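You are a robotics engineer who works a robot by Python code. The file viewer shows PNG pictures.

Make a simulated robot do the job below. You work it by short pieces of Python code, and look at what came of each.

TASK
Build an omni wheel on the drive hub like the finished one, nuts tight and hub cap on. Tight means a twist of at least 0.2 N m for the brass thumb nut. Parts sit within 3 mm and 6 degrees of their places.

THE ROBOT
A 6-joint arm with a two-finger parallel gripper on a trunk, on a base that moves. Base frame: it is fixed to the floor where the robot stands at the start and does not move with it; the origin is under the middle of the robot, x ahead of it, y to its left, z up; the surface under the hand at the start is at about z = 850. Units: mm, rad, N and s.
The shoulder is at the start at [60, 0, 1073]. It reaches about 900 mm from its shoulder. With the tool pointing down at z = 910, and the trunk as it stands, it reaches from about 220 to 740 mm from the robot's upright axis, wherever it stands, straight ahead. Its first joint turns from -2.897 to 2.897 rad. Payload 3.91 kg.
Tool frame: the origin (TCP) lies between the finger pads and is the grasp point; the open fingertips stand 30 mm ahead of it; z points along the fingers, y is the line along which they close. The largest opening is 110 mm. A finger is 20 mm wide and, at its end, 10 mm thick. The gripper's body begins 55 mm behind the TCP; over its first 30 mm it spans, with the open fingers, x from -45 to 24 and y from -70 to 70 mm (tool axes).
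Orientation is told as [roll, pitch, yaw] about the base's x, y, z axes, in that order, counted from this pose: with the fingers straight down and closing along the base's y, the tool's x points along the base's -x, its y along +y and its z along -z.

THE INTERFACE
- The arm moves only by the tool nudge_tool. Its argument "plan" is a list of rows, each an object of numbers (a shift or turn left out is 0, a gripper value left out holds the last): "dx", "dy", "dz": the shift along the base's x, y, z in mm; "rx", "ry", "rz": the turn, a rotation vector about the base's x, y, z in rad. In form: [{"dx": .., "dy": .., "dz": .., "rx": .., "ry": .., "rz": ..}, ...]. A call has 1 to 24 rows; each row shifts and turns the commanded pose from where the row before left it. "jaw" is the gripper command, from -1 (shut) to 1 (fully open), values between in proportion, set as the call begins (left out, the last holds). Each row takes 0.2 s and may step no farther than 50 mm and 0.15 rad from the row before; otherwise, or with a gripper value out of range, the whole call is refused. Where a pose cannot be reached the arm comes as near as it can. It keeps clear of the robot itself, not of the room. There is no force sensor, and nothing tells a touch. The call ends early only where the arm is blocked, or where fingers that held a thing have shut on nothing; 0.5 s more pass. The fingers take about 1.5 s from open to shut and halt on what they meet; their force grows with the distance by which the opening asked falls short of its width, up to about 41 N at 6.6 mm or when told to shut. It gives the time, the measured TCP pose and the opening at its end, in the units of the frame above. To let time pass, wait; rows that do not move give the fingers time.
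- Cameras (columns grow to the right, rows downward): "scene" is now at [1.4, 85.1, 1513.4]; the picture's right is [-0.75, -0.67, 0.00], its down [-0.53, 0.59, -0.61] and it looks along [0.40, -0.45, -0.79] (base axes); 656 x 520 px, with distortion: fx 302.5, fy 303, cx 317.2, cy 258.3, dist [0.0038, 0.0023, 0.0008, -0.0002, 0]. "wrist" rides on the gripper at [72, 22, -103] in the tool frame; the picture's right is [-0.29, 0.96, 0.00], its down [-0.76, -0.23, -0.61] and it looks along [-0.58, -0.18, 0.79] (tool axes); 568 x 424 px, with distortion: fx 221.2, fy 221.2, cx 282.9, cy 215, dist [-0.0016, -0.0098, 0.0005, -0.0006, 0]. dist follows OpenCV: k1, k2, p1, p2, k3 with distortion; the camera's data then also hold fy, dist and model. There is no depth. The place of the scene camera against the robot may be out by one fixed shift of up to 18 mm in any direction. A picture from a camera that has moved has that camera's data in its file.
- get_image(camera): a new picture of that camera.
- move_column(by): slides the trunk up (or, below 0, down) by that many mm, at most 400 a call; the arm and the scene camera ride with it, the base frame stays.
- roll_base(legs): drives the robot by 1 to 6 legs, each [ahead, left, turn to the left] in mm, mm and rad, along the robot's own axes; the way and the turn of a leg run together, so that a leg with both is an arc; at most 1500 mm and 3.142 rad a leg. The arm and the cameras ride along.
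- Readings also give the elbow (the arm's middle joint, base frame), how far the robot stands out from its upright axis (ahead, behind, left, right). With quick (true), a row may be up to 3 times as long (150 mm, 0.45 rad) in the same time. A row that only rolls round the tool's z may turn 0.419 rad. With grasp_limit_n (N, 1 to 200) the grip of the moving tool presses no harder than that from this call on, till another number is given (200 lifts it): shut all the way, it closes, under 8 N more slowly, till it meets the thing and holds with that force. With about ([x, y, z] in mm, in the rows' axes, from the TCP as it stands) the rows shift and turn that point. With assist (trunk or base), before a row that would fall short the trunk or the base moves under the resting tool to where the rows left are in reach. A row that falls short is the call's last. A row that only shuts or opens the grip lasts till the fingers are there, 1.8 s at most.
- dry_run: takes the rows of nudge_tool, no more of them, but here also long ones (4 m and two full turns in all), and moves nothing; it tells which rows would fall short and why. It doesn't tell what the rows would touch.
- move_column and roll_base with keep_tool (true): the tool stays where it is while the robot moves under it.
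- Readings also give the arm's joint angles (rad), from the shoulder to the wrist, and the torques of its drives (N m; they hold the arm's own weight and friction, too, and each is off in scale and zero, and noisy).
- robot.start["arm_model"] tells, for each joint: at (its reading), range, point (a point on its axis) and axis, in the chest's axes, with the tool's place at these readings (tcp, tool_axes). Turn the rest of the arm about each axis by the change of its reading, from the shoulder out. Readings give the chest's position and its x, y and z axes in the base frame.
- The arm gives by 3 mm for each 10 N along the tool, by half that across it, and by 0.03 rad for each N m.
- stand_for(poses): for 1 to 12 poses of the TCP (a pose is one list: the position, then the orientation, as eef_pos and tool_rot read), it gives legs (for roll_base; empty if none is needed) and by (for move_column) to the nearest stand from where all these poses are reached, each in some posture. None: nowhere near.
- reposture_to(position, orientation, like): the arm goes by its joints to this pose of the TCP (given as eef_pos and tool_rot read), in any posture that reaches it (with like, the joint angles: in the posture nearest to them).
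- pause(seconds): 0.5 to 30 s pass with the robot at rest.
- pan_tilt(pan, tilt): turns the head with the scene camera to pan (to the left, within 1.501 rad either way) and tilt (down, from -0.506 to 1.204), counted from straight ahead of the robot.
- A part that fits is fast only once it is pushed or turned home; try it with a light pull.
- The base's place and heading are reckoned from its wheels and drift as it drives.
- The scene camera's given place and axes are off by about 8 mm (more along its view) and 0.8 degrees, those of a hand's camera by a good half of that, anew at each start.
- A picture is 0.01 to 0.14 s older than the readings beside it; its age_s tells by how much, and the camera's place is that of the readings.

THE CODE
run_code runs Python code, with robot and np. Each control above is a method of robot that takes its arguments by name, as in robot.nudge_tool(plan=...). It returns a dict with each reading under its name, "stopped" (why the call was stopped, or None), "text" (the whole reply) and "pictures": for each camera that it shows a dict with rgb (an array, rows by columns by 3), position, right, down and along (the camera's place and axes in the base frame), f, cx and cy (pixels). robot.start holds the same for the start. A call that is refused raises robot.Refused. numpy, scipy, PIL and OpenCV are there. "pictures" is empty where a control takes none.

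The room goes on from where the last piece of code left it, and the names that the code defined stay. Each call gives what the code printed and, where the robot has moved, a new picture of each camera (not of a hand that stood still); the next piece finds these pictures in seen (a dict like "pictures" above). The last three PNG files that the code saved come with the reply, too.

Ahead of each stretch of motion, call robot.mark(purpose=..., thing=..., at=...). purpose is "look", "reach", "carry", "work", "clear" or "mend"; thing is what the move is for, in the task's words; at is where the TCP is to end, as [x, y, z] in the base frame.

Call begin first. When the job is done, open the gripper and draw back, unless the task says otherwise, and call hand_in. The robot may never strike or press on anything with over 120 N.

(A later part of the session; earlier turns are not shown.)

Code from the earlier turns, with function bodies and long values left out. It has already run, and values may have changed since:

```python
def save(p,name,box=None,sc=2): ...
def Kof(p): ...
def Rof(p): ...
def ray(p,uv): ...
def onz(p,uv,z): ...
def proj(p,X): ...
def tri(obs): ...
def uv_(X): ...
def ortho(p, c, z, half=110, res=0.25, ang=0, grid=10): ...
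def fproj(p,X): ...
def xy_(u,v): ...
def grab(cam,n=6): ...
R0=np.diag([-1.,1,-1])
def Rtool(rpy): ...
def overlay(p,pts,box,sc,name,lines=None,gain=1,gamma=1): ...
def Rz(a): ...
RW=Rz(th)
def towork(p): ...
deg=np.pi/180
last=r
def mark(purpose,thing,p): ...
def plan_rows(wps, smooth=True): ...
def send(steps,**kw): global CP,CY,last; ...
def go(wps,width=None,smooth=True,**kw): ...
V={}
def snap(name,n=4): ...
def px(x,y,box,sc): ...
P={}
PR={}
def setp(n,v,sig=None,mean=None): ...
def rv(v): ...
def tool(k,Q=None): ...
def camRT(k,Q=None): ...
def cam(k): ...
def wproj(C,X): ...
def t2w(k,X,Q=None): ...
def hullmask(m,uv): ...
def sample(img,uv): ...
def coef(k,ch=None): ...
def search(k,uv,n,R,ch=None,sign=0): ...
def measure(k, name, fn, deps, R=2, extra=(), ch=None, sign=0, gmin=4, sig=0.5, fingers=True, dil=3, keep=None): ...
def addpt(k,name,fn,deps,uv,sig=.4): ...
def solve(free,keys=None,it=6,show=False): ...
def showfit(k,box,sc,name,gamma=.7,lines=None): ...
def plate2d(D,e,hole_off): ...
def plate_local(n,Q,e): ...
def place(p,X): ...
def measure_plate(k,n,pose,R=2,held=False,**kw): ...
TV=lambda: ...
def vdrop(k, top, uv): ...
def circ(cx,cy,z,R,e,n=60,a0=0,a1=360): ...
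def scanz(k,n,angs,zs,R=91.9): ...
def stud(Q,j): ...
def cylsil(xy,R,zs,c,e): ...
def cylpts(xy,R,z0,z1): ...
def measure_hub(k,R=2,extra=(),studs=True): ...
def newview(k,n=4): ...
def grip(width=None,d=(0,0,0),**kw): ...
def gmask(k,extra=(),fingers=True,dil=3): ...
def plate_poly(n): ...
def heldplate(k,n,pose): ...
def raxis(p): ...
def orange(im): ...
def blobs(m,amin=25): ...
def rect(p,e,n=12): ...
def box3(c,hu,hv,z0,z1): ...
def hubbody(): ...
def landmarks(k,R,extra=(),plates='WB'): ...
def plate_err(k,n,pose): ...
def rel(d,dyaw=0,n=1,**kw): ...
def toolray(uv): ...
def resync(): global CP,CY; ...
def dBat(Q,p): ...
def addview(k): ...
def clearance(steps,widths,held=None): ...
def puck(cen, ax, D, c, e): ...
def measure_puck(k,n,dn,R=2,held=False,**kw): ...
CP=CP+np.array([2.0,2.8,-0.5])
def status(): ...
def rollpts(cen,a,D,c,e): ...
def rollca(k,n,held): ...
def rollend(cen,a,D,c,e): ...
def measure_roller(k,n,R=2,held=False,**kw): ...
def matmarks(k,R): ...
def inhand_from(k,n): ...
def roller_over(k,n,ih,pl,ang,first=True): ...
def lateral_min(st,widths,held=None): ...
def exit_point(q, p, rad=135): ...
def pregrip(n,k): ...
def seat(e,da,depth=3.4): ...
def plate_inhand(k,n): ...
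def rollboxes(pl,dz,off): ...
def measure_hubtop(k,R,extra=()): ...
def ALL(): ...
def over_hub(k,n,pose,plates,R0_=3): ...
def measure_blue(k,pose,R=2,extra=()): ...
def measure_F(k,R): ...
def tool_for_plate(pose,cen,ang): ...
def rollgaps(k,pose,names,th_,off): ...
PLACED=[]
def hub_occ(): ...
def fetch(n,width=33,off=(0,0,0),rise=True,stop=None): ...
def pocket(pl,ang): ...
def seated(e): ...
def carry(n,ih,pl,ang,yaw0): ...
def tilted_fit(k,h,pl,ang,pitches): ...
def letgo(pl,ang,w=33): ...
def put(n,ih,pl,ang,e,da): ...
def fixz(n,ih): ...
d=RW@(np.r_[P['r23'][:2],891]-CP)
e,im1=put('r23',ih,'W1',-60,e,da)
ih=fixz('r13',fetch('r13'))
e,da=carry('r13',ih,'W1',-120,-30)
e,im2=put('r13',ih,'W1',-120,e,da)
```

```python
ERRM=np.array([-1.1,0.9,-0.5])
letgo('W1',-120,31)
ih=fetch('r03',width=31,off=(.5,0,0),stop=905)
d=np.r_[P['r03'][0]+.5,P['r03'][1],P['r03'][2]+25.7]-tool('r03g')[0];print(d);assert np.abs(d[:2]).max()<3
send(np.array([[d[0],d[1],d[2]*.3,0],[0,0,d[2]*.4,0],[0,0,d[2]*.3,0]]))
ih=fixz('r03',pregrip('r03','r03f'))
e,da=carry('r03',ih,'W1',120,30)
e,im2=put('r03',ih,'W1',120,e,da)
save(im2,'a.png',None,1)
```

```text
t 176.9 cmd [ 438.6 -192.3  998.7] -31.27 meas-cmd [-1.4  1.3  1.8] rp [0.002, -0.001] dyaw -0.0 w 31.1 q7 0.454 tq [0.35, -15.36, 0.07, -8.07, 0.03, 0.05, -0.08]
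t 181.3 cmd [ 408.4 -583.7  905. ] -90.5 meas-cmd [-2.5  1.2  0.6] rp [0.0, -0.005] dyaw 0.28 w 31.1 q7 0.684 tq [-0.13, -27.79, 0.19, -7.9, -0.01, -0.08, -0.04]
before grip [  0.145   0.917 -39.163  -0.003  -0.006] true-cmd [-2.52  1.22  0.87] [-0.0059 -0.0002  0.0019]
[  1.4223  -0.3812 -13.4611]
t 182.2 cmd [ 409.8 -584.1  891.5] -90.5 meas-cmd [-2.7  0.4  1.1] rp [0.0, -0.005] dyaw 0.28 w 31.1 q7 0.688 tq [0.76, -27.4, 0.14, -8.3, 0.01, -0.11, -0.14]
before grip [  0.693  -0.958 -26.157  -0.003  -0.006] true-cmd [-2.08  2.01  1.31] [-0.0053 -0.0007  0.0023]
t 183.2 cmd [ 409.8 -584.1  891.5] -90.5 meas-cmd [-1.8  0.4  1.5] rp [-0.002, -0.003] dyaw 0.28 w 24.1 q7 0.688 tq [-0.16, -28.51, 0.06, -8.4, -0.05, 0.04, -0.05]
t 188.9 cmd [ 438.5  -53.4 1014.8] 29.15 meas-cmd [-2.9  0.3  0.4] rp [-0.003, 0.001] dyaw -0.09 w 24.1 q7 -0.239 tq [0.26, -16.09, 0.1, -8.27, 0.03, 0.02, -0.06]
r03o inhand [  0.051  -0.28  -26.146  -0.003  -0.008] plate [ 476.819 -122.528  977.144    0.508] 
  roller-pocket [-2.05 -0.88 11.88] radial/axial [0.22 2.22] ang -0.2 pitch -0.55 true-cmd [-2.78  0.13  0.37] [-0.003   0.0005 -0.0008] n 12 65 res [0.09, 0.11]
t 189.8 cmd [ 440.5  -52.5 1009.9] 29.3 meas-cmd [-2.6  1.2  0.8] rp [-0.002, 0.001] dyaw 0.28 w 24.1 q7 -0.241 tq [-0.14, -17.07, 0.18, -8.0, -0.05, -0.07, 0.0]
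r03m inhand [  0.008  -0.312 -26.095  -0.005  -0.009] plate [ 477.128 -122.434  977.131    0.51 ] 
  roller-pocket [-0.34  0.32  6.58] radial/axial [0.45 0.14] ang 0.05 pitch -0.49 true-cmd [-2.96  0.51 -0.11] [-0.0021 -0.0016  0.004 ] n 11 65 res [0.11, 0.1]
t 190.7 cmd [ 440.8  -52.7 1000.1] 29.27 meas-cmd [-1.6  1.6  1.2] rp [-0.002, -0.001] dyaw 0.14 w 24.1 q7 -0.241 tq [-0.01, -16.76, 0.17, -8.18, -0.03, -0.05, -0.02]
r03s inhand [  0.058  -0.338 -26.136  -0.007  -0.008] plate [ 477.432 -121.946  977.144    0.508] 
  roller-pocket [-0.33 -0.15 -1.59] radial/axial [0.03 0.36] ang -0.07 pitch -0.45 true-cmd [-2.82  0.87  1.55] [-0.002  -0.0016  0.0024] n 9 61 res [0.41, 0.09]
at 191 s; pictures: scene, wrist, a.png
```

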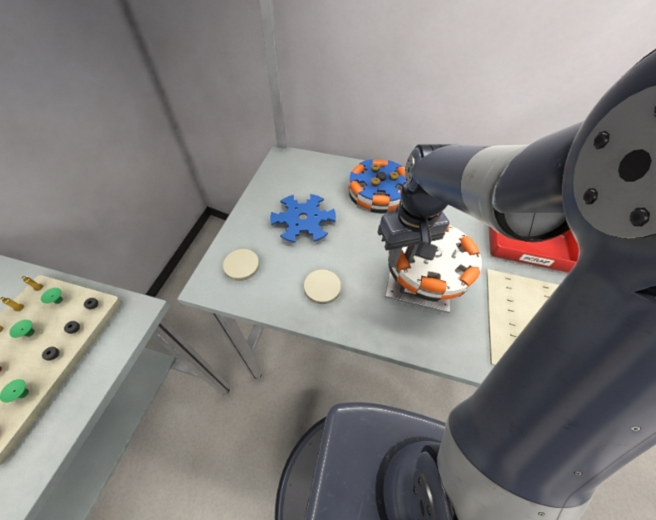

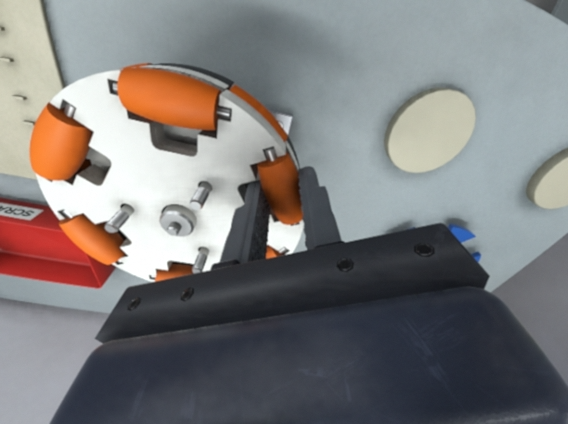

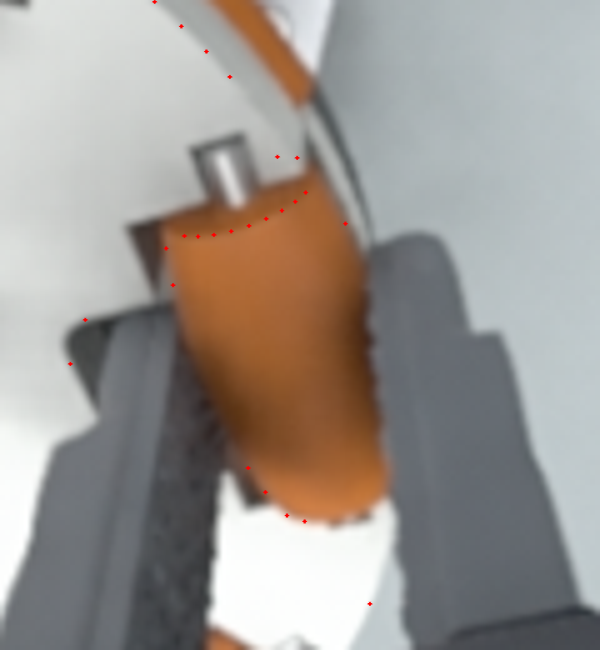

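```python
mark('clear','roller',CP+[0,0,40]);grip(33,d=(0,0,-1),grasp_limit_n=200)
q,a=pocket('W1',120);PLACED.append(np.array(box3((0,0),12,23,-10,9))@Rz(a*deg).T+q)
go([(CP[0],CP[1],CP[2]+14,None,14),(CP[0],CP[1],1046,None,33)])
k=newview('b1');save(V[k],'a.png',(60,20,380,280),4.5)
p=P['B0'];yw=p[3]/deg-60
st=plan_rows([(490,40,1040,14),(p[0]+2,p[1],960,yw+1),(p[0]+2,p[1],915,yw,22)])
m,cl=lateral_min(st,[33,110]);print(cl);assert m>=11
mark('reach','blue plate',(p[0],p[1],893.4))
send(st,jaw=1.0)
k=newview('b2')
for R in(4,2,1.2):
    measure_plate(k,'B','B0',R,keep=lambda X,kd:kd!=1);solve(['T_'+k],show=R==1.2)
print(tool(k)[0]-P['B0'][:3])
showfit(k,(100,0,480,280),4,'b.png')
```

```text
t 191.4 cmd [440.8 -52.7 999.1] 29.27 meas-cmd [-2.1  0.6  0.4] rp [-0.002, -0.001] dyaw 0.19 w 33.3 q7 -0.243 tq [0.03, -17.15, 0.07, -7.86, 0.0, -0.02, -0.05]
t 192.5 cmd [ 440.8  -52.7 1046. ] 29.27 meas-cmd [-3.2  0.4  1.7] rp [-0.002, -0.001] dyaw 0.19 w 33.3 q7 -0.243 tq [0.11, -15.17, 0.28, -9.12, -0.02, 0.02, -0.07]
[ 19  20  25  20  20  43  78 114 153 181 190 190 190]
t 195.5 cmd [601.5 211.5 915. ] -10.36 meas-cmd [-1.7  0.4 -0.9] rp [-0.004, -0.003] dyaw 0.0 w 110.0 q7 0.782 tq [0.6, -32.22, 0.14, -10.23, -0.03, 0.05, -0.05]
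T_b2 -reading [-0.5974  0.5842 -0.4168 -0.0001 -0.0002  0.0029] -cmd [-2.6  -0.32 -1.27] [-0.0046 -0.0022  0.0023]
{'b2:B0': (163, 0.08)}
[-0.5981 -0.3186 45.0214]
at 195 s; pictures: scene, wrist, a.png, b.png
```

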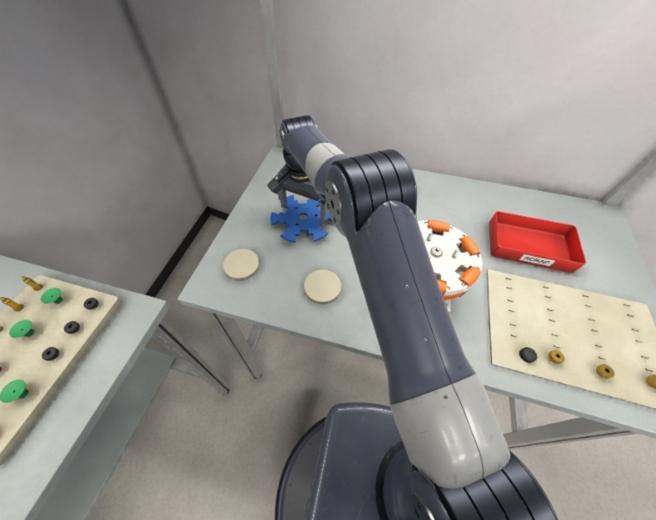

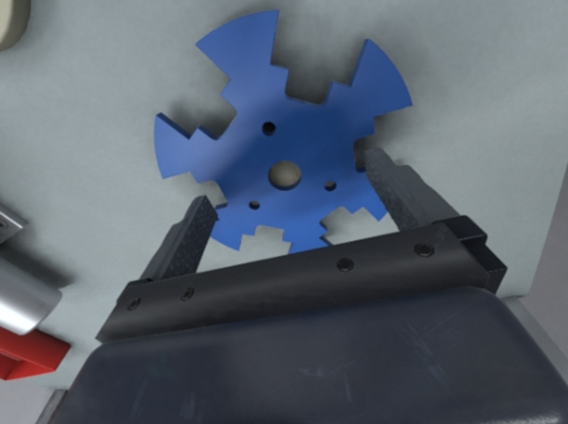

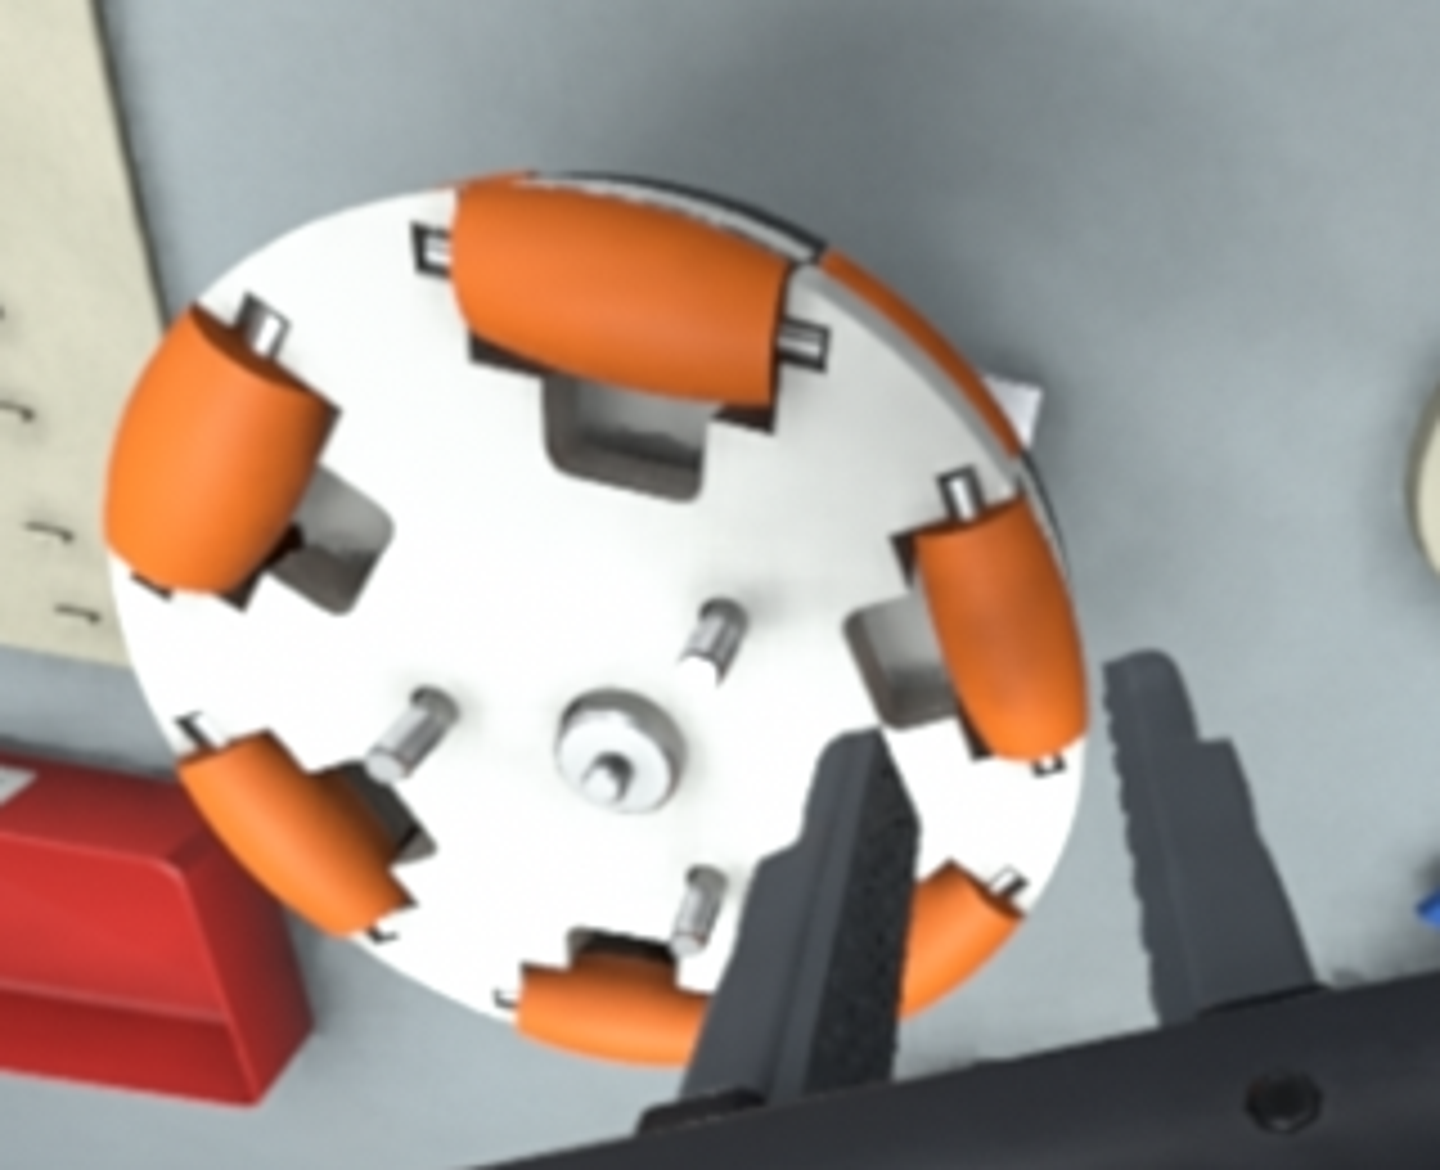

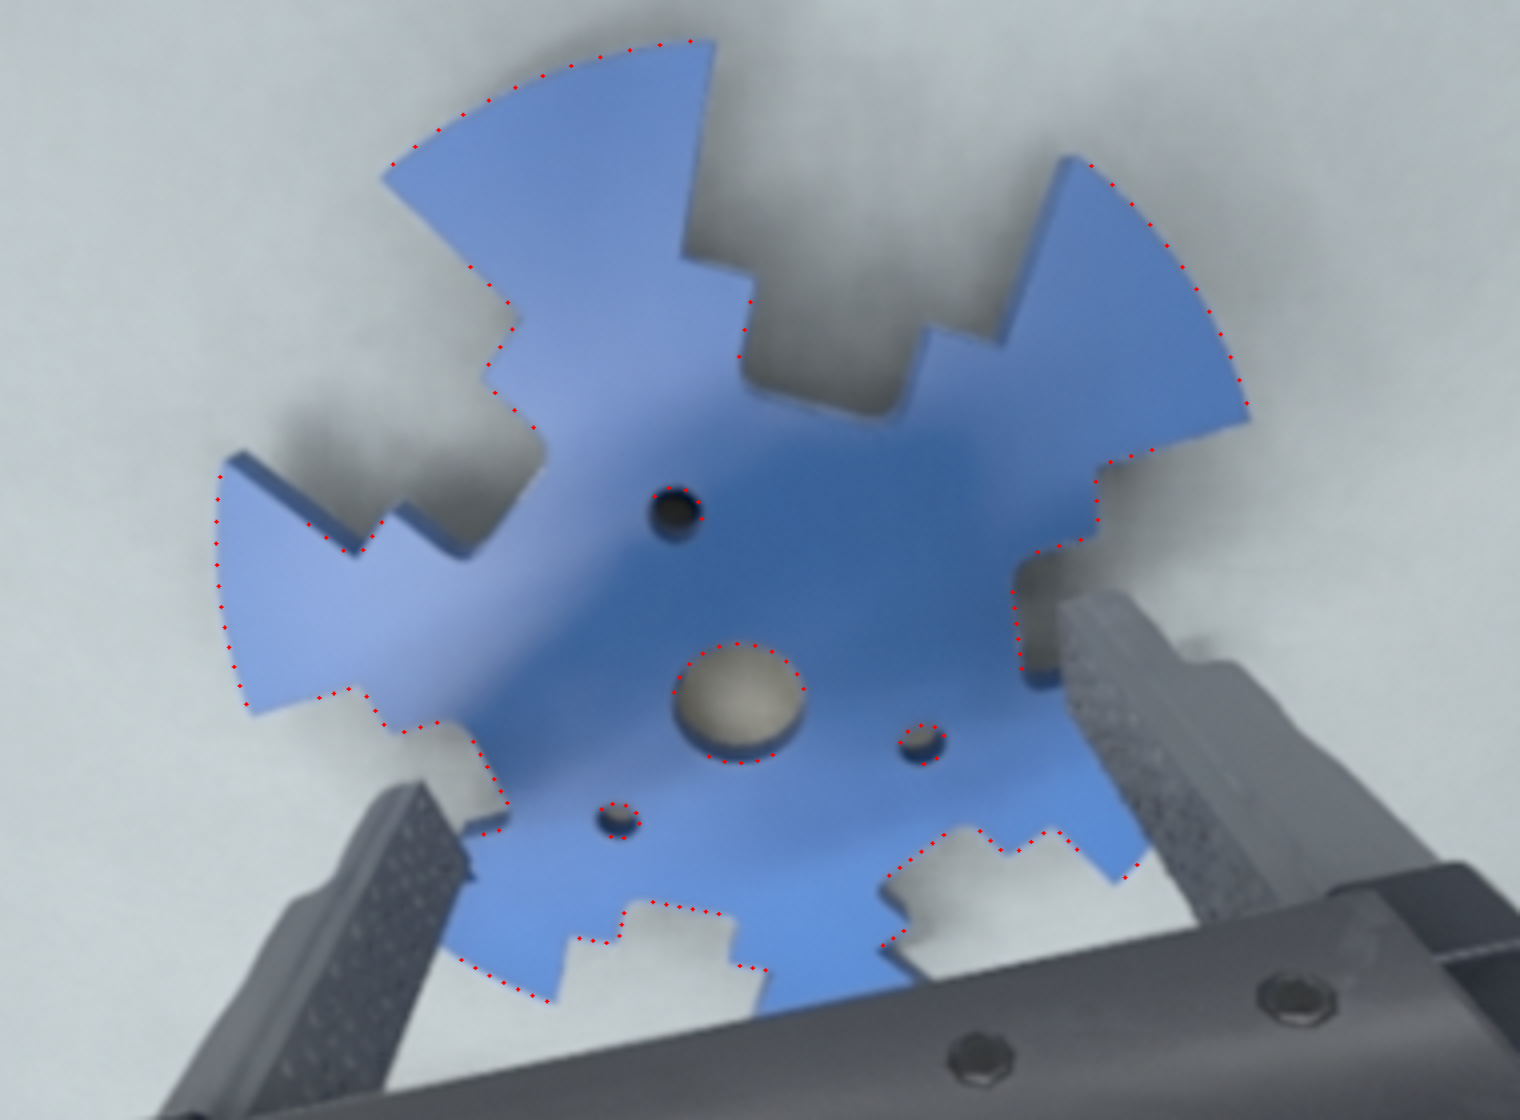

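```python
go([(CP[0]+.7,CP[1]+.5,CP[2]-21.0,None,8)])
k=newview('b3')
for R in(4,2,1.2):
    measure_plate(k,'B','B0',R,keep=lambda X,kd:kd!=1);solve(['T_'+k])
bh=plate_inhand(k,'B0');print(bh);assert np.abs(bh[:2]).max()<2.2 and -25.6<bh[2]<-23.2
grip();assert 99<last['grip_width']<105
setp('Bh',[bh[0],-.3,bh[2],60*deg,0,0],[5,5,5,.1,.1,.1])
yh=P['H'][3]/deg-60.1;q=P['H'][:2]-(Rz(yh*deg)@P['Bh'][:3])[:2]-[-2.2,0]
HW=np.vstack([circ(0,0,-bh[2]+7,r_,0,36) for r_ in(92,80,68,56,44,32,20,8)])
st=plan_rows([(CP[0],CP[1],915,None,20),(CP[0]-15,CP[1]-10,965,None,45),(535,70,1042,-18),(q[0],q[1],1042,yh),(q[0],q[1],998.1+6-bh[2]+4,yh)])
cl=clearance(st,[103],HW);print(cl);assert min(cl[:-3])>10
mark('carry','blue plate',(*q,1007));send(st)
k=newview('b4');e,da=over_hub(k,'B','Bh','',4)
showfit(k,(0,0,568,300),3,'a.png')
```

```text
t 196.8 cmd [602.2 212.  894. ] -10.36 meas-cmd [-1.8  0.8 -1.7] rp [-0.004, -0.003] dyaw 0.0 w 110.0 q7 0.784 tq [0.08, -33.6, 0.2, -9.37, 0.02, -0.1, -0.05]
[  0.2307  -0.4906 -23.9774   1.0456   0.       0.    ]
t 197.7 cmd [602.2 212.  894. ] -10.36 meas-cmd [-3.5  0.3 -1.9] rp [-0.004, -0.003] dyaw 0.0 w 102.9 q7 0.78 tq [0.66, -32.25, 0.06, -9.78, -0.14, 0.09, -0.02]
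[172, 172, 170, 164, 150, 122, 87, 51, 24, 21, 12, 12, 12, 10, 5, 2]
t 201.2 cmd [ 478.7 -122.  1032.1] -30.5 meas-cmd [-2.2  1.1  0.7] rp [0.002, -0.004] dyaw 0.26 w 102.9 q7 0.611 tq [-0.46, -17.74, 0.21, -9.32, -0.05, -0.11, -0.01]
T_b4 -reading [ 0.223   0.2034 -0.0311 -0.0001  0.0007  0.    ] -cmd [-2.28  0.38  0.84] [-0.0014 -0.0039  0.004 ]
Bh [  0.09    -0.3005 -23.8224   1.046    0.0094   0.0045]
plate bottom - hub [-0.0836  0.4726 70.5027] angle 0.06 lean/100 [-0.4679 -0.9043]
at 201 s; pictures: scene, wrist, a.png
```

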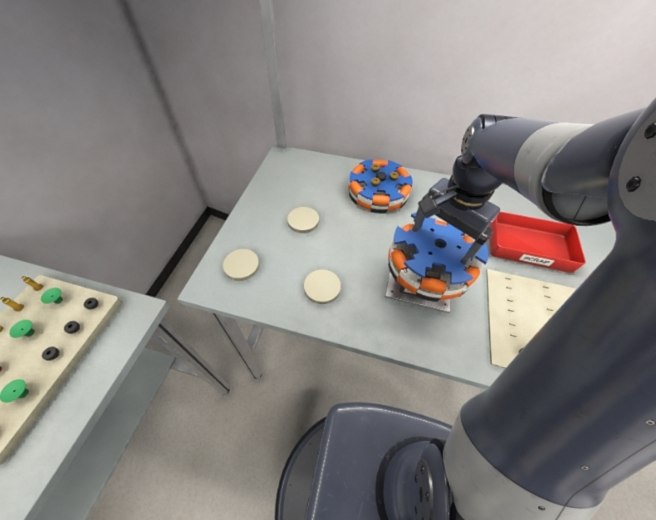

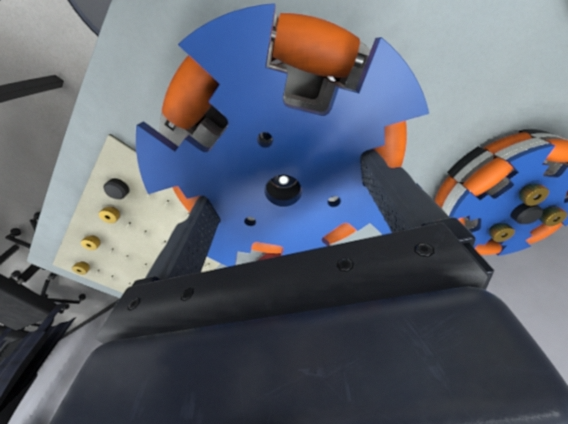

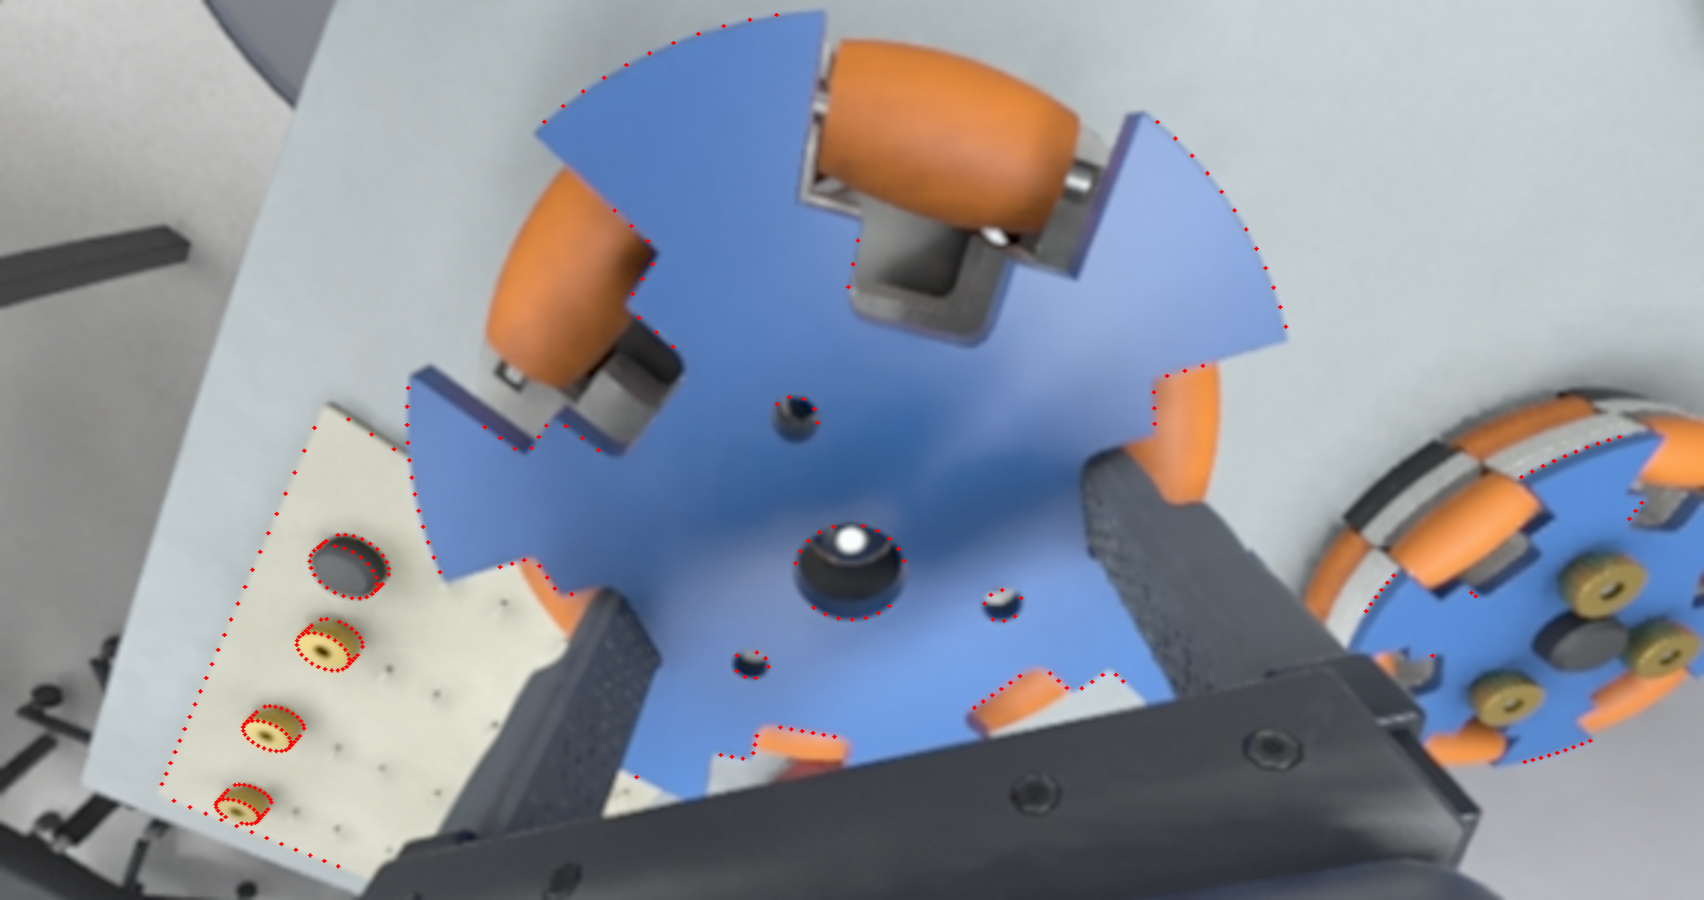

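```python
setp('W2',P['W1'],[3,3,.2,.05,.002,.002]);UN=[]
def measure_studs(k,R,extra=()):
    oc=hub_occ()
    for j in range(3):
        measure(k,'th%d'%j,lambda Q,c,e,j=j:cylsil(stud(Q,j),Q['hd2'][0],Q['H'][2]+np.linspace(53,63,5),c,e),['H','hd2','dim'],R,extra=[o for i,o in enumerate(oc) if i!=j]+list(extra),dil=1)
for R in(3,2,1.2):
    measure_plate('b1','W','W2',R,extra=hub_occ()+PLACED);measure_studs('b1',R);solve(['T_b1','W2'])
print(P['W2'][:3]-P['H'][:3],(P['W2'][3]-P['H'][3])/deg)
for ang in(-120,-60,0,60,120,180):
    q,a=pocket('W2',ang);n='U%d'%ang;UN.append(n)
    setp(n,[*(q-[0,0,3.0]),(a+90)*deg,0],[1,1,.3,.03,.01])
    for R in(2,1.2):
        measure_roller('b1',n,R,extra=hub_occ(),dil=1);solve([n])
    print(ang,np.round(Rz(-a*deg)@(P[n][:3]-q),2))
send(np.array([[.1,-.35,-1.5,0,-.006,.003],[0,0,-1.5,0,0,0]]));TILT=np.array([-.006,.003])
k=newview('b5');e,da=over_hub(k,'B','Bh','')
assert np.abs(e[:2]).max()<.9
send(np.array([[-e[0]*.8,-e[1]*.8,-1.5,-da*deg*.5],[0,0,-2.5,0],[0,0,-2.5,0]]))
k=newview('b6');e,da=over_hub(k,'B','Bh','');rollgaps(k,'Bh',UN,6,30)
```

```text
[-0.0661 -0.648  44.5339] -0.4119176339546384
-120 [-0.45 -0.41 -2.99]
-60 [-0.35 -0.35 -3.02]
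0 [-0.65  0.06 -3.04]
60 [-0.81  0.77 -3.1 ]
120 [-0.16  0.24 -2.99]
180 [-0.2  -0.31 -2.92]
t 201.9 cmd [ 478.8 -122.3 1029.1] -30.5 meas-cmd [-2.1  0.   0.4] rp [-0.007, -0.003] dyaw 0.26 w 102.9 q7 0.616 tq [0.65, -18.75, 0.36, -9.15, 0.1, -0.07, -0.09]
T_b5 -reading [ 0.5161  0.8585 -0.5347 -0.0007  0.0002  0.0009] -cmd [-2.41 -0.01  0.17] [-0.0089  0.0018  0.0049]
Bh [  0.0841  -0.27   -23.8176   1.0457   0.0083   0.0037]
plate bottom - hub [-0.2608 -0.474  66.8415] angle 0.09 lean/100 [ 0.0757 -0.01  ]
t 202.8 cmd [ 479.1 -122.  1022.6] -30.55 meas-cmd [-2.9 -0.3  1.5] rp [-0.007, -0.003] dyaw 0.31 w 102.9 q7 0.62 tq [-0.18, -18.3, 0.09, -8.27, 0.08, 0.02, -0.02]
T_b6 -reading [ 0.4181  0.8581 -0.4779 -0.0015  0.0008  0.0005] -cmd [-2.68  0.13  0.48] [-0.0089  0.0015  0.0057]
Bh [  0.069   -0.3185 -23.7399   1.0461   0.0097   0.0018]
plate bottom - hub [-0.3421  0.0137 60.7278] angle 0.12 lean/100 [-0.1872 -0.0372]
U-120 [ -0.02  -0.57 -19.08]; U-60 [  0.38  -1.16 -19.26]; U0 [ -0.35  -1.34 -19.39]; U60 [ -1.24  -0.53 -19.39]; U120 [ -0.88  -0.41 -19.14]; U180 [ -0.48  -0.39 -18.97];
at 203 s; pictures: scene, wrist
```

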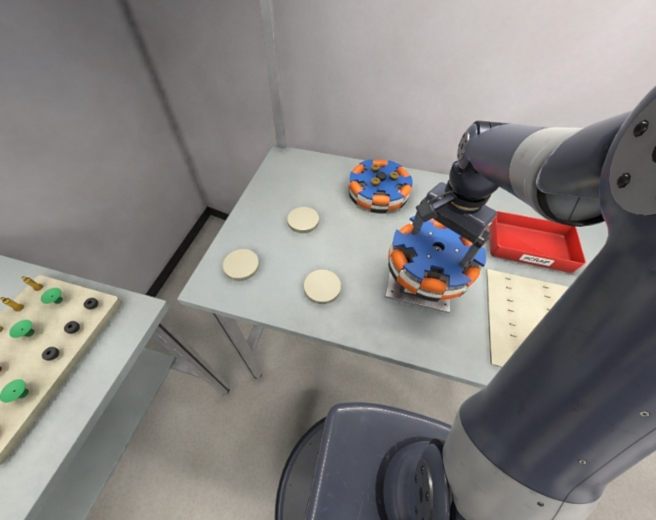

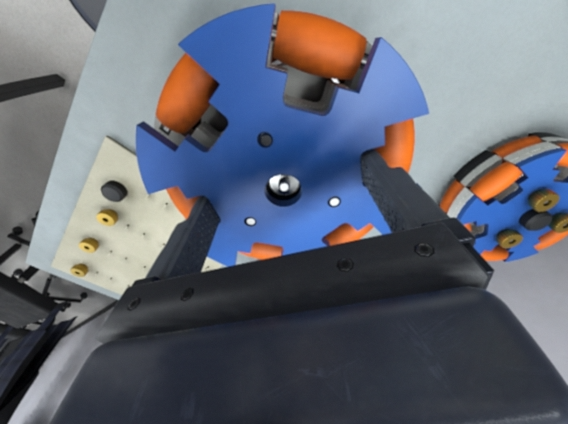

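```python
send(np.array([[0,-.35,-3.8,-.45*deg],[0,0,-3.8,0]]))
k=newview('b7');e,da=over_hub(k,'B','Bh','');rollgaps(k,'Bh',UN,6,30)
```

```text
t 203.7 cmd [ 479.1 -122.3 1015. ] -31.0 meas-cmd [-1.9 -0.3 -0.6] rp [-0.008, -0.005] dyaw 0.48 w 102.9 q7 0.625 tq [-0.35, -17.52, 0.16, -8.2, 0.0, 0.53, 0.05]
T_b7 -reading [-0.0959  0.5524  0.0322 -0.0007  0.0009 -0.0002] -cmd [-2.37  0.18  0.41] [-0.0093  0.0001  0.0075]
Bh [  0.0599  -0.3113 -23.6848   1.0464   0.009    0.0001]
plate bottom - hub [ 0.0094 -0.2878 53.1132] angle -0.21 lean/100 [-0.44    0.1478]
U-120 [ -0.1   -0.57 -11.49]; U-60 [ -0.06  -0.87 -11.88]; U0 [ -0.71  -0.59 -11.97]; U60 [ -1.16   0.38 -11.75]; U120 [ -0.44   0.2  -11.3 ]; U180 [ -0.13  -0.23 -11.15];
at 204 s; pictures: scene, wrist
```

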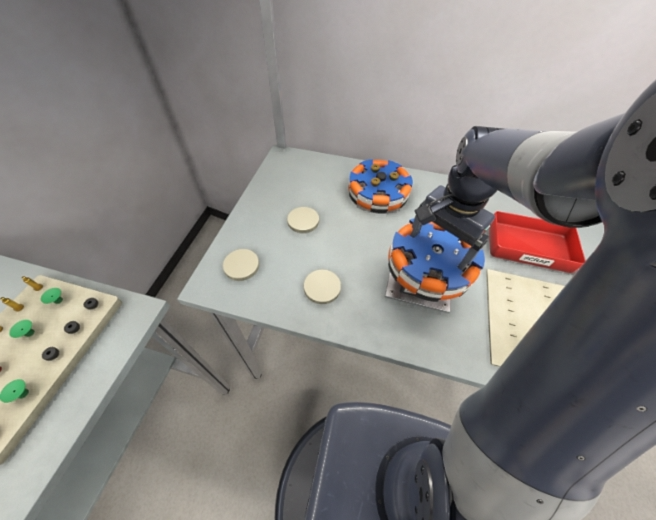

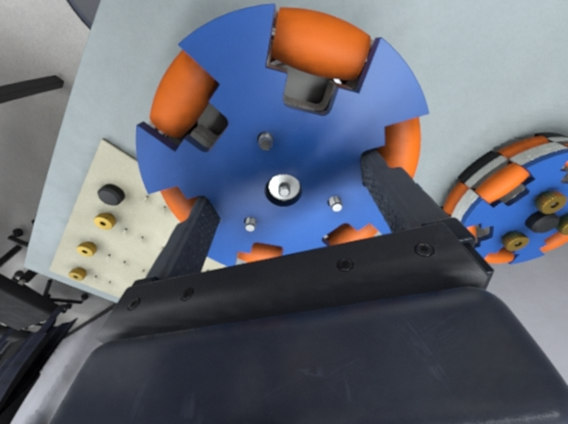

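```python
send(np.array([[-.3,-.3,-1.2,-.15*deg],[0,0,-1.8,0],[0,0,-1.8,0]]))
k=newview('b8');e,da=over_hub(k,'B','Bh','');rollgaps(k,'Bh',UN,6,30)
if e[2]<49.4 and abs(P['Bh'][5])<.012:
    send(np.array([[0,0,-(e[2]-43)/2,0]]*2))
    k=newview('b9');e,da=over_hub(k,'B','Bh','');rollgaps(k,'Bh',UN,6,30)
showfit(k,(100,0,480,280),4,'a.png')
```

```text
t 204.6 cmd [ 478.8 -122.6 1010.2] -31.15 meas-cmd [-2.8  0.4  0.2] rp [-0.006, -0.005] dyaw 0.63 w 102.9 q7 0.625 tq [0.12, -17.94, -0.07, -6.05, 0.13, 0.66, 0.05]
T_b8 -reading [ 0.1265  0.7573  0.5373 -0.0015  0.001   0.0005] -cmd [-2.2   0.72  1.19] [-0.0104 -0.0001  0.0116]
Bh [  0.0599  -0.2727 -23.684    1.0464   0.008    0.0001]
plate bottom - hub [-0.0998 -0.0568 49.0859] angle -0.13 lean/100 [-0.4151  0.3452]
U-120 [ 0.04 -0.47 -7.61]; U-60 [ 0.2  -1.   -7.98]; U0 [-0.6  -0.93 -7.93]; U60 [-1.3   0.06 -7.58]; U120 [-0.69  0.11 -7.14]; U180 [-0.24 -0.11 -7.14]; 
t 205.2 cmd [ 478.8 -122.6 1004.1] -31.15 meas-cmd [-1.6  1.5  7.3] rp [0.0, -0.007] dyaw 0.63 w 102.9 q7 0.62 tq [-0.57, -10.8, 0.23, -3.84, 0.12, -0.04, 0.09]
T_b9 -reading [-0.0334  0.2172 -0.6662 -0.001   0.0013  0.0013] -cmd [-2.28  0.77  5.79] [-0.0046 -0.0042  0.0114]
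Bh [  0.0669  -0.2663 -23.608    1.0469   0.0078  -0.0014]
plate bottom - hub [-0.0388  0.1615 47.6735] angle -0.11 lean/100 [-0.9466 -0.1401]
U-120 [ 0.26 -0.44 -5.65]; U-60 [ 0.36 -1.19 -6.44]; U0 [-0.65 -1.18 -6.94]; U60 [-1.52 -0.03 -6.72]; U120 [-0.85  0.24 -5.86]; U180 [-0.18  0.08 -5.3 ];
at 205 s; pictures: scene, wrist, a.png
```

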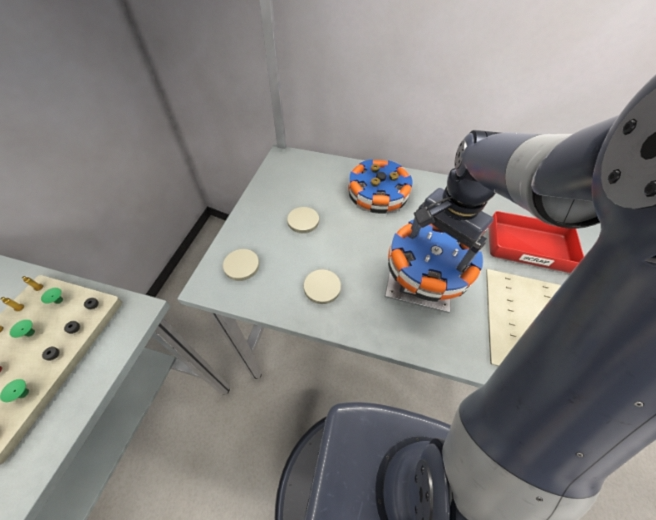

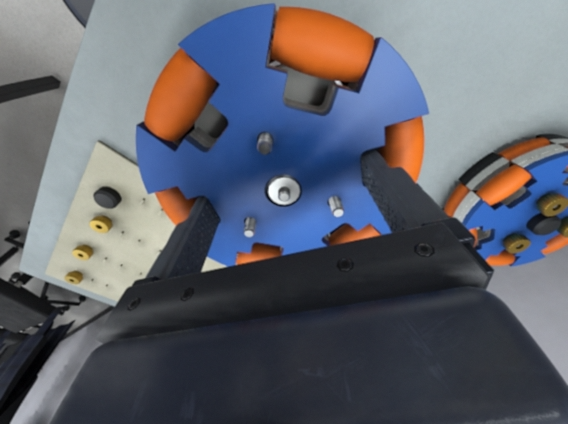

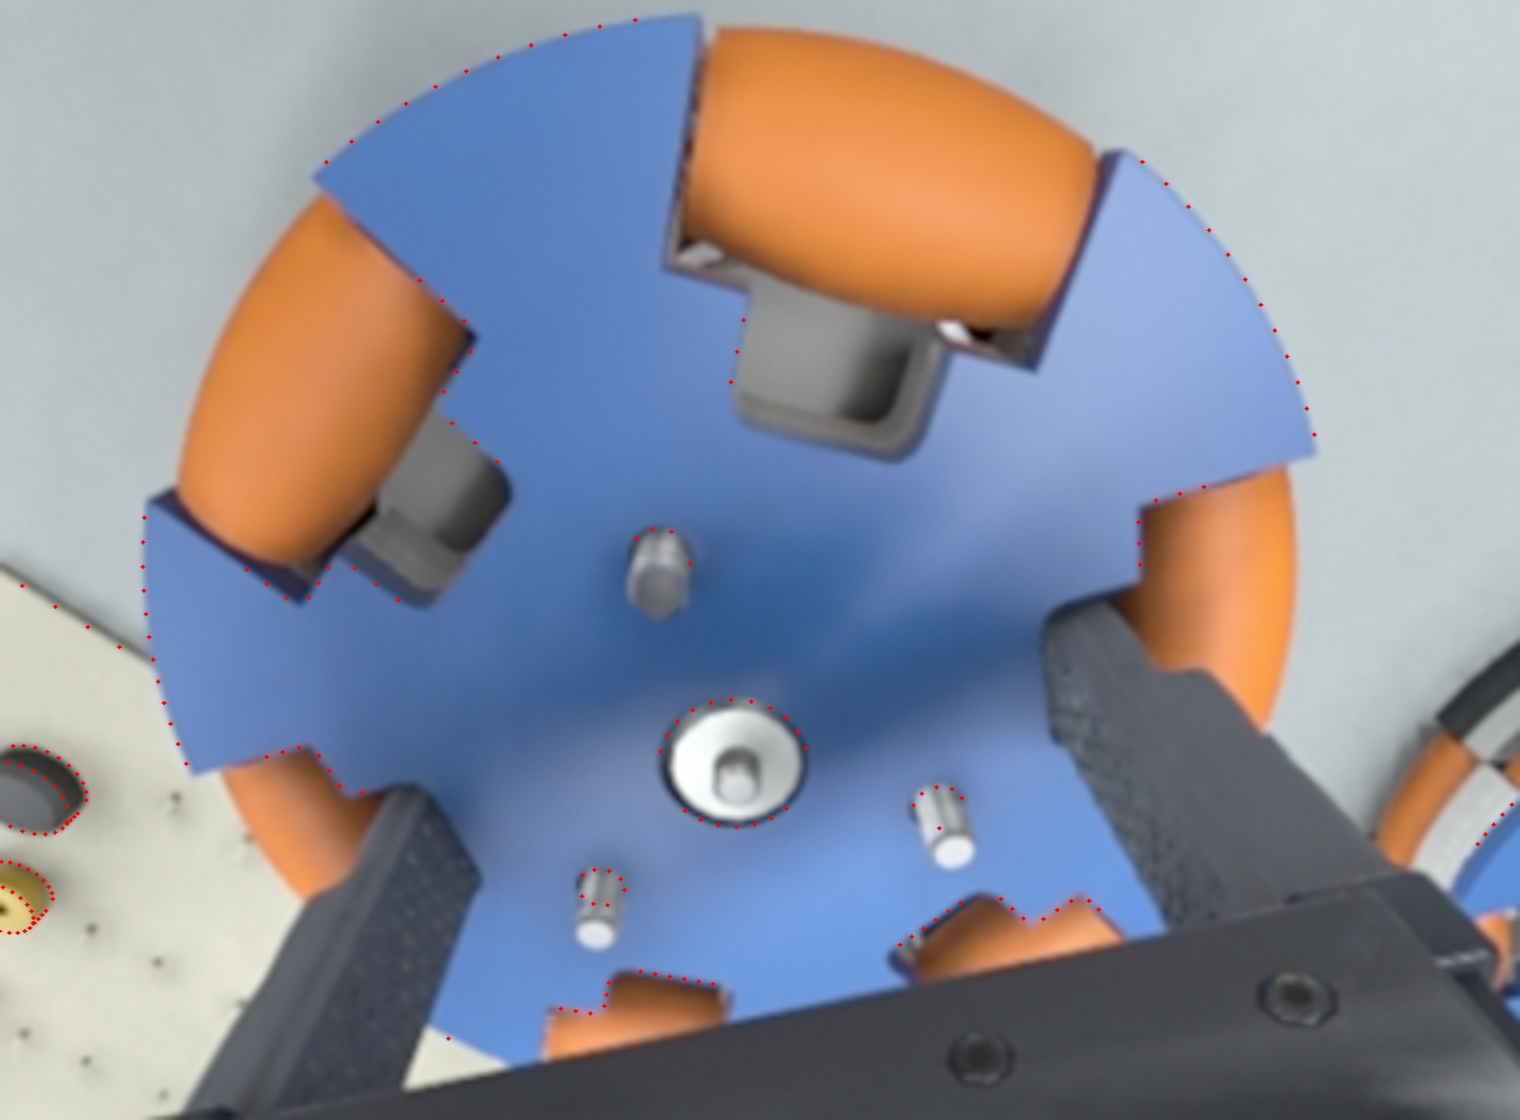

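```python
mark('clear','blue plate',CP+[0,0,42])
rel((0,0,4.5),.3)
grip(109)
k=newview('b10')
setp('B1',[*P['H'][:2],P['H'][2]+51,P['H'][3],0,0],[5,5,5,.1,.05,.05])
def measure_top(k,R,pose='B1',extra=()): measure_plate(k,'B',pose,R,extra=hub_occ()+rollboxes('W2',-3,30)+list(extra),keep=lambda X,kd:(kd==0)|(kd==2),dil=1)
for R in(5,3,2,1.2):
    matmarks(k,R);measure_F(k,R);measure_top(k,R);solve(['T_'+k,'B1'],show=['B1','T_'+k] if R==1.2 else False)
print(P['B1'][:3]-P['H'][:3],(P['B1'][3]-P['H'][3])/deg)
showfit(k,(100,0,480,280),4,'a.png')
```

```text
t 205.6 cmd [ 478.8 -122.6 1008.6] -30.85 meas-cmd [-1.5  1.5  2.8] rp [-0.001, -0.002] dyaw 0.38 w 102.9 q7 0.62 tq [-0.35, -18.01, 0.09, -7.37, 0.07, 0.48, 0.08]
t 206.2 cmd [ 478.8 -122.6 1008.6] -30.85 meas-cmd [-2.8  1.2  0.9] rp [-0.001, -0.002] dyaw 0.38 w 108.8 q7 0.62 tq [-0.3, -17.17, 0.09, -8.72, -0.08, 0.04, -0.01]
T_b10 -reading [ 0.8706  0.5331 -0.4776 -0.0011  0.0003  0.    ] -cmd [-2.94  0.94  0.76] [-0.0046 -0.0011  0.0065]
B1 [ 476.3163 -122.4655  985.3511    0.5127    0.0037   -0.0038] +- [0.2435 0.2894 0.2324 0.0026 0.0039 0.0028]
[-0.2722 -0.0903 52.7544] -0.2238278214887051
at 206 s; pictures: scene, wrist, a.png
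```

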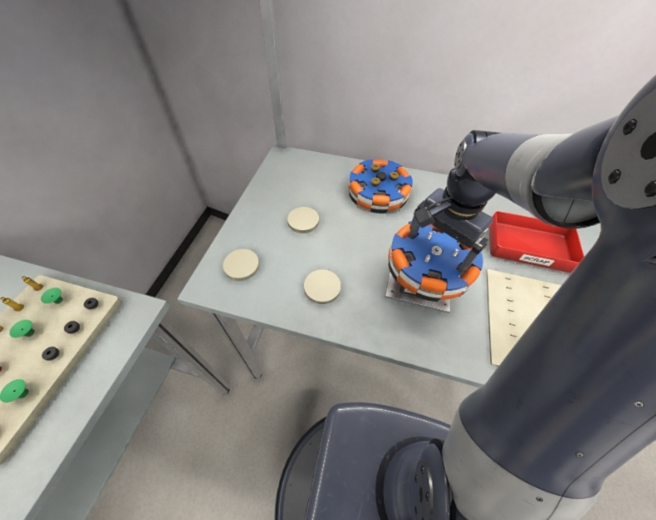

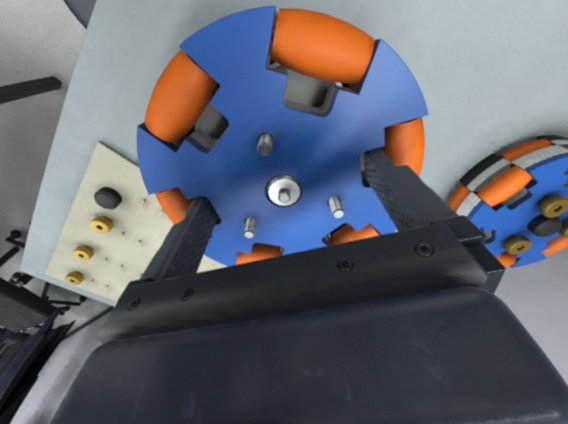

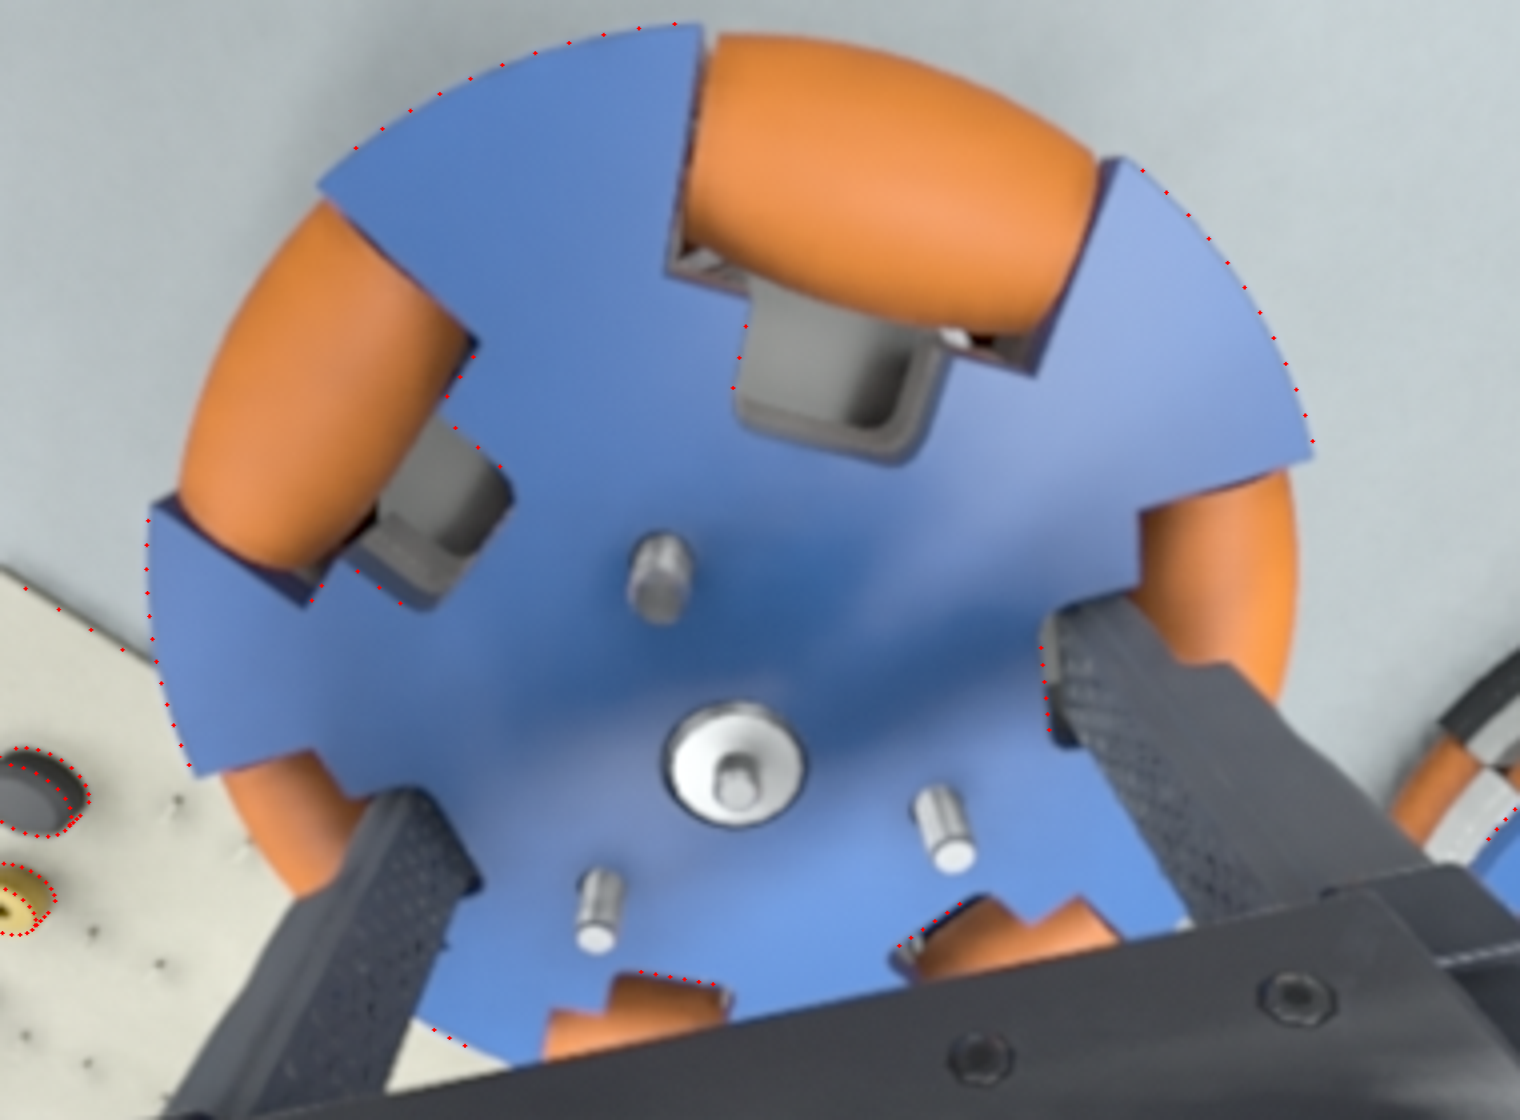

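```python
def wallscan(k,Xw,Tw,zs):
    C=camRT(k);out=[]
    for z in zs:
        uv=wproj(C,Xw-[0,0,z]);out.append(sample(coef(k),uv).mean(0))
    out=np.array(out);g=np.linalg.norm(np.gradient(out,zs,axis=0),axis=1)
    return [(round(float(zs[i]),1),round(float(g[i]),1)) for i in range(1,len(zs)-1) if g[i]>max(g[i-1],g[i+1],2)]
zs=np.arange(-3,14,.1)
for k,f in[('b2',lambda X:place(P['B0'],X)),('b3',lambda X:place(P['B0'],X)),('b4',lambda X:t2w('b4',place(P['Bh'],X)@R0))]:
    for j in range(6):
        for sg in(-1,1):
            X=f(np.c_[np.linspace(75,84,10),np.full(10,sg*24.17),np.zeros(10)]@Rz((j*60-30)*deg).T)
            N=f(np.array([[80,sg*23.17,0]])@Rz((j*60-30)*deg).T)[0]-f(np.array([[80,sg*24.17,0]])@Rz((j*60-30)*deg).T)[0]
            d=camRT(k)[0]-X[5];uv=wproj(camRT(k),X[5])
            if d@N/d[2]>.45 and uv[1]<190: print(k,np.round(uv),wallscan(k,X,None,zs))
PR['bb']=(np.array([0,7.]),np.array([.2,3]));solve(['bb','F','B0'],show=['bb','F','B0'])
for k in('r21o','r21s'):
    a0=P['F'][3]/deg+180
    print(k,wallscan(k,circ(*P['F'][:3],91.8,0,12,a0-10,a0+10),None,np.arange(-4,60,.1)),'\n',wallscan(k,circ(*P['F'][:3],91.8,0,12,a0-40,a0-20),None,np.arange(-4,60,.1)))
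```

```text
b2 [397. 176.] []
b2 [168. 124.] [(0.3, 55.6), (7.4, 28.5), (10.5, 3.6)]
b3 [151. 135.] [(-2.5, 2.7), (0.1, 63.2), (5.2, 3.7), (7.3, 37.1), (10.0, 5.0)]
b4 [151. 135.] [(0.2, 50.6), (5.0, 5.2), (7.4, 80.2), (10.3, 4.8)]
bb [-0.106   7.3565] +- [0.0222 0.0963]
F [777.7168  25.2049 900.1396   0.6992   0.0007   0.0011] +- [0.1502 0.0572 0.1134 0.0018 0.0006 0.0006]
B0 [599.5389 211.5446 868.768    0.8665   0.0002   0.0006] +- [0.0258 0.0254 0.041  0.0005 0.0006 0.0006]
r21o [(0.1, 29.3), (4.4, 6.7), (7.2, 69.9), (10.0, 7.2), (13.2, 7.5), (15.5, 8.7), (24.9, 42.9), (43.9, 15.3), (52.4, 10.2)] 
 [(-2.2, 4.3), (-0.3, 4.9), (3.3, 8.1), (10.9, 11.3), (16.9, 22.1), (24.4, 53.0), (27.5, 2.4), (30.6, 2.1), (36.1, 71.1), (39.3, 3.5), (41.3, 2.1), (43.6, 3.7), (48.8, 4.8), (52.1, 63.3), (59.6, 5.0)]
r21s [(0.1, 34.0), (4.9, 8.6), (7.2, 88.2), (9.5, 13.1), (13.7, 6.6), (15.4, 8.3), (24.8, 48.9), (38.8, 7.9), (44.3, 15.3), (52.3, 11.0)] 
 [(-2.7, 5.0), (0.7, 5.9), (3.8, 7.8), (5.8, 9.2), (8.7, 10.8), (10.4, 11.8), (17.0, 23.9), (24.3, 57.0), (26.9, 2.3), (31.2, 2.4), (36.0, 77.0), (38.9, 2.5), (43.6, 3.8), (49.2, 4.8), (52.1, 66.9), (58.1, 5.5)]
at 206 s; pictures: none, as the robot has not moved
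```

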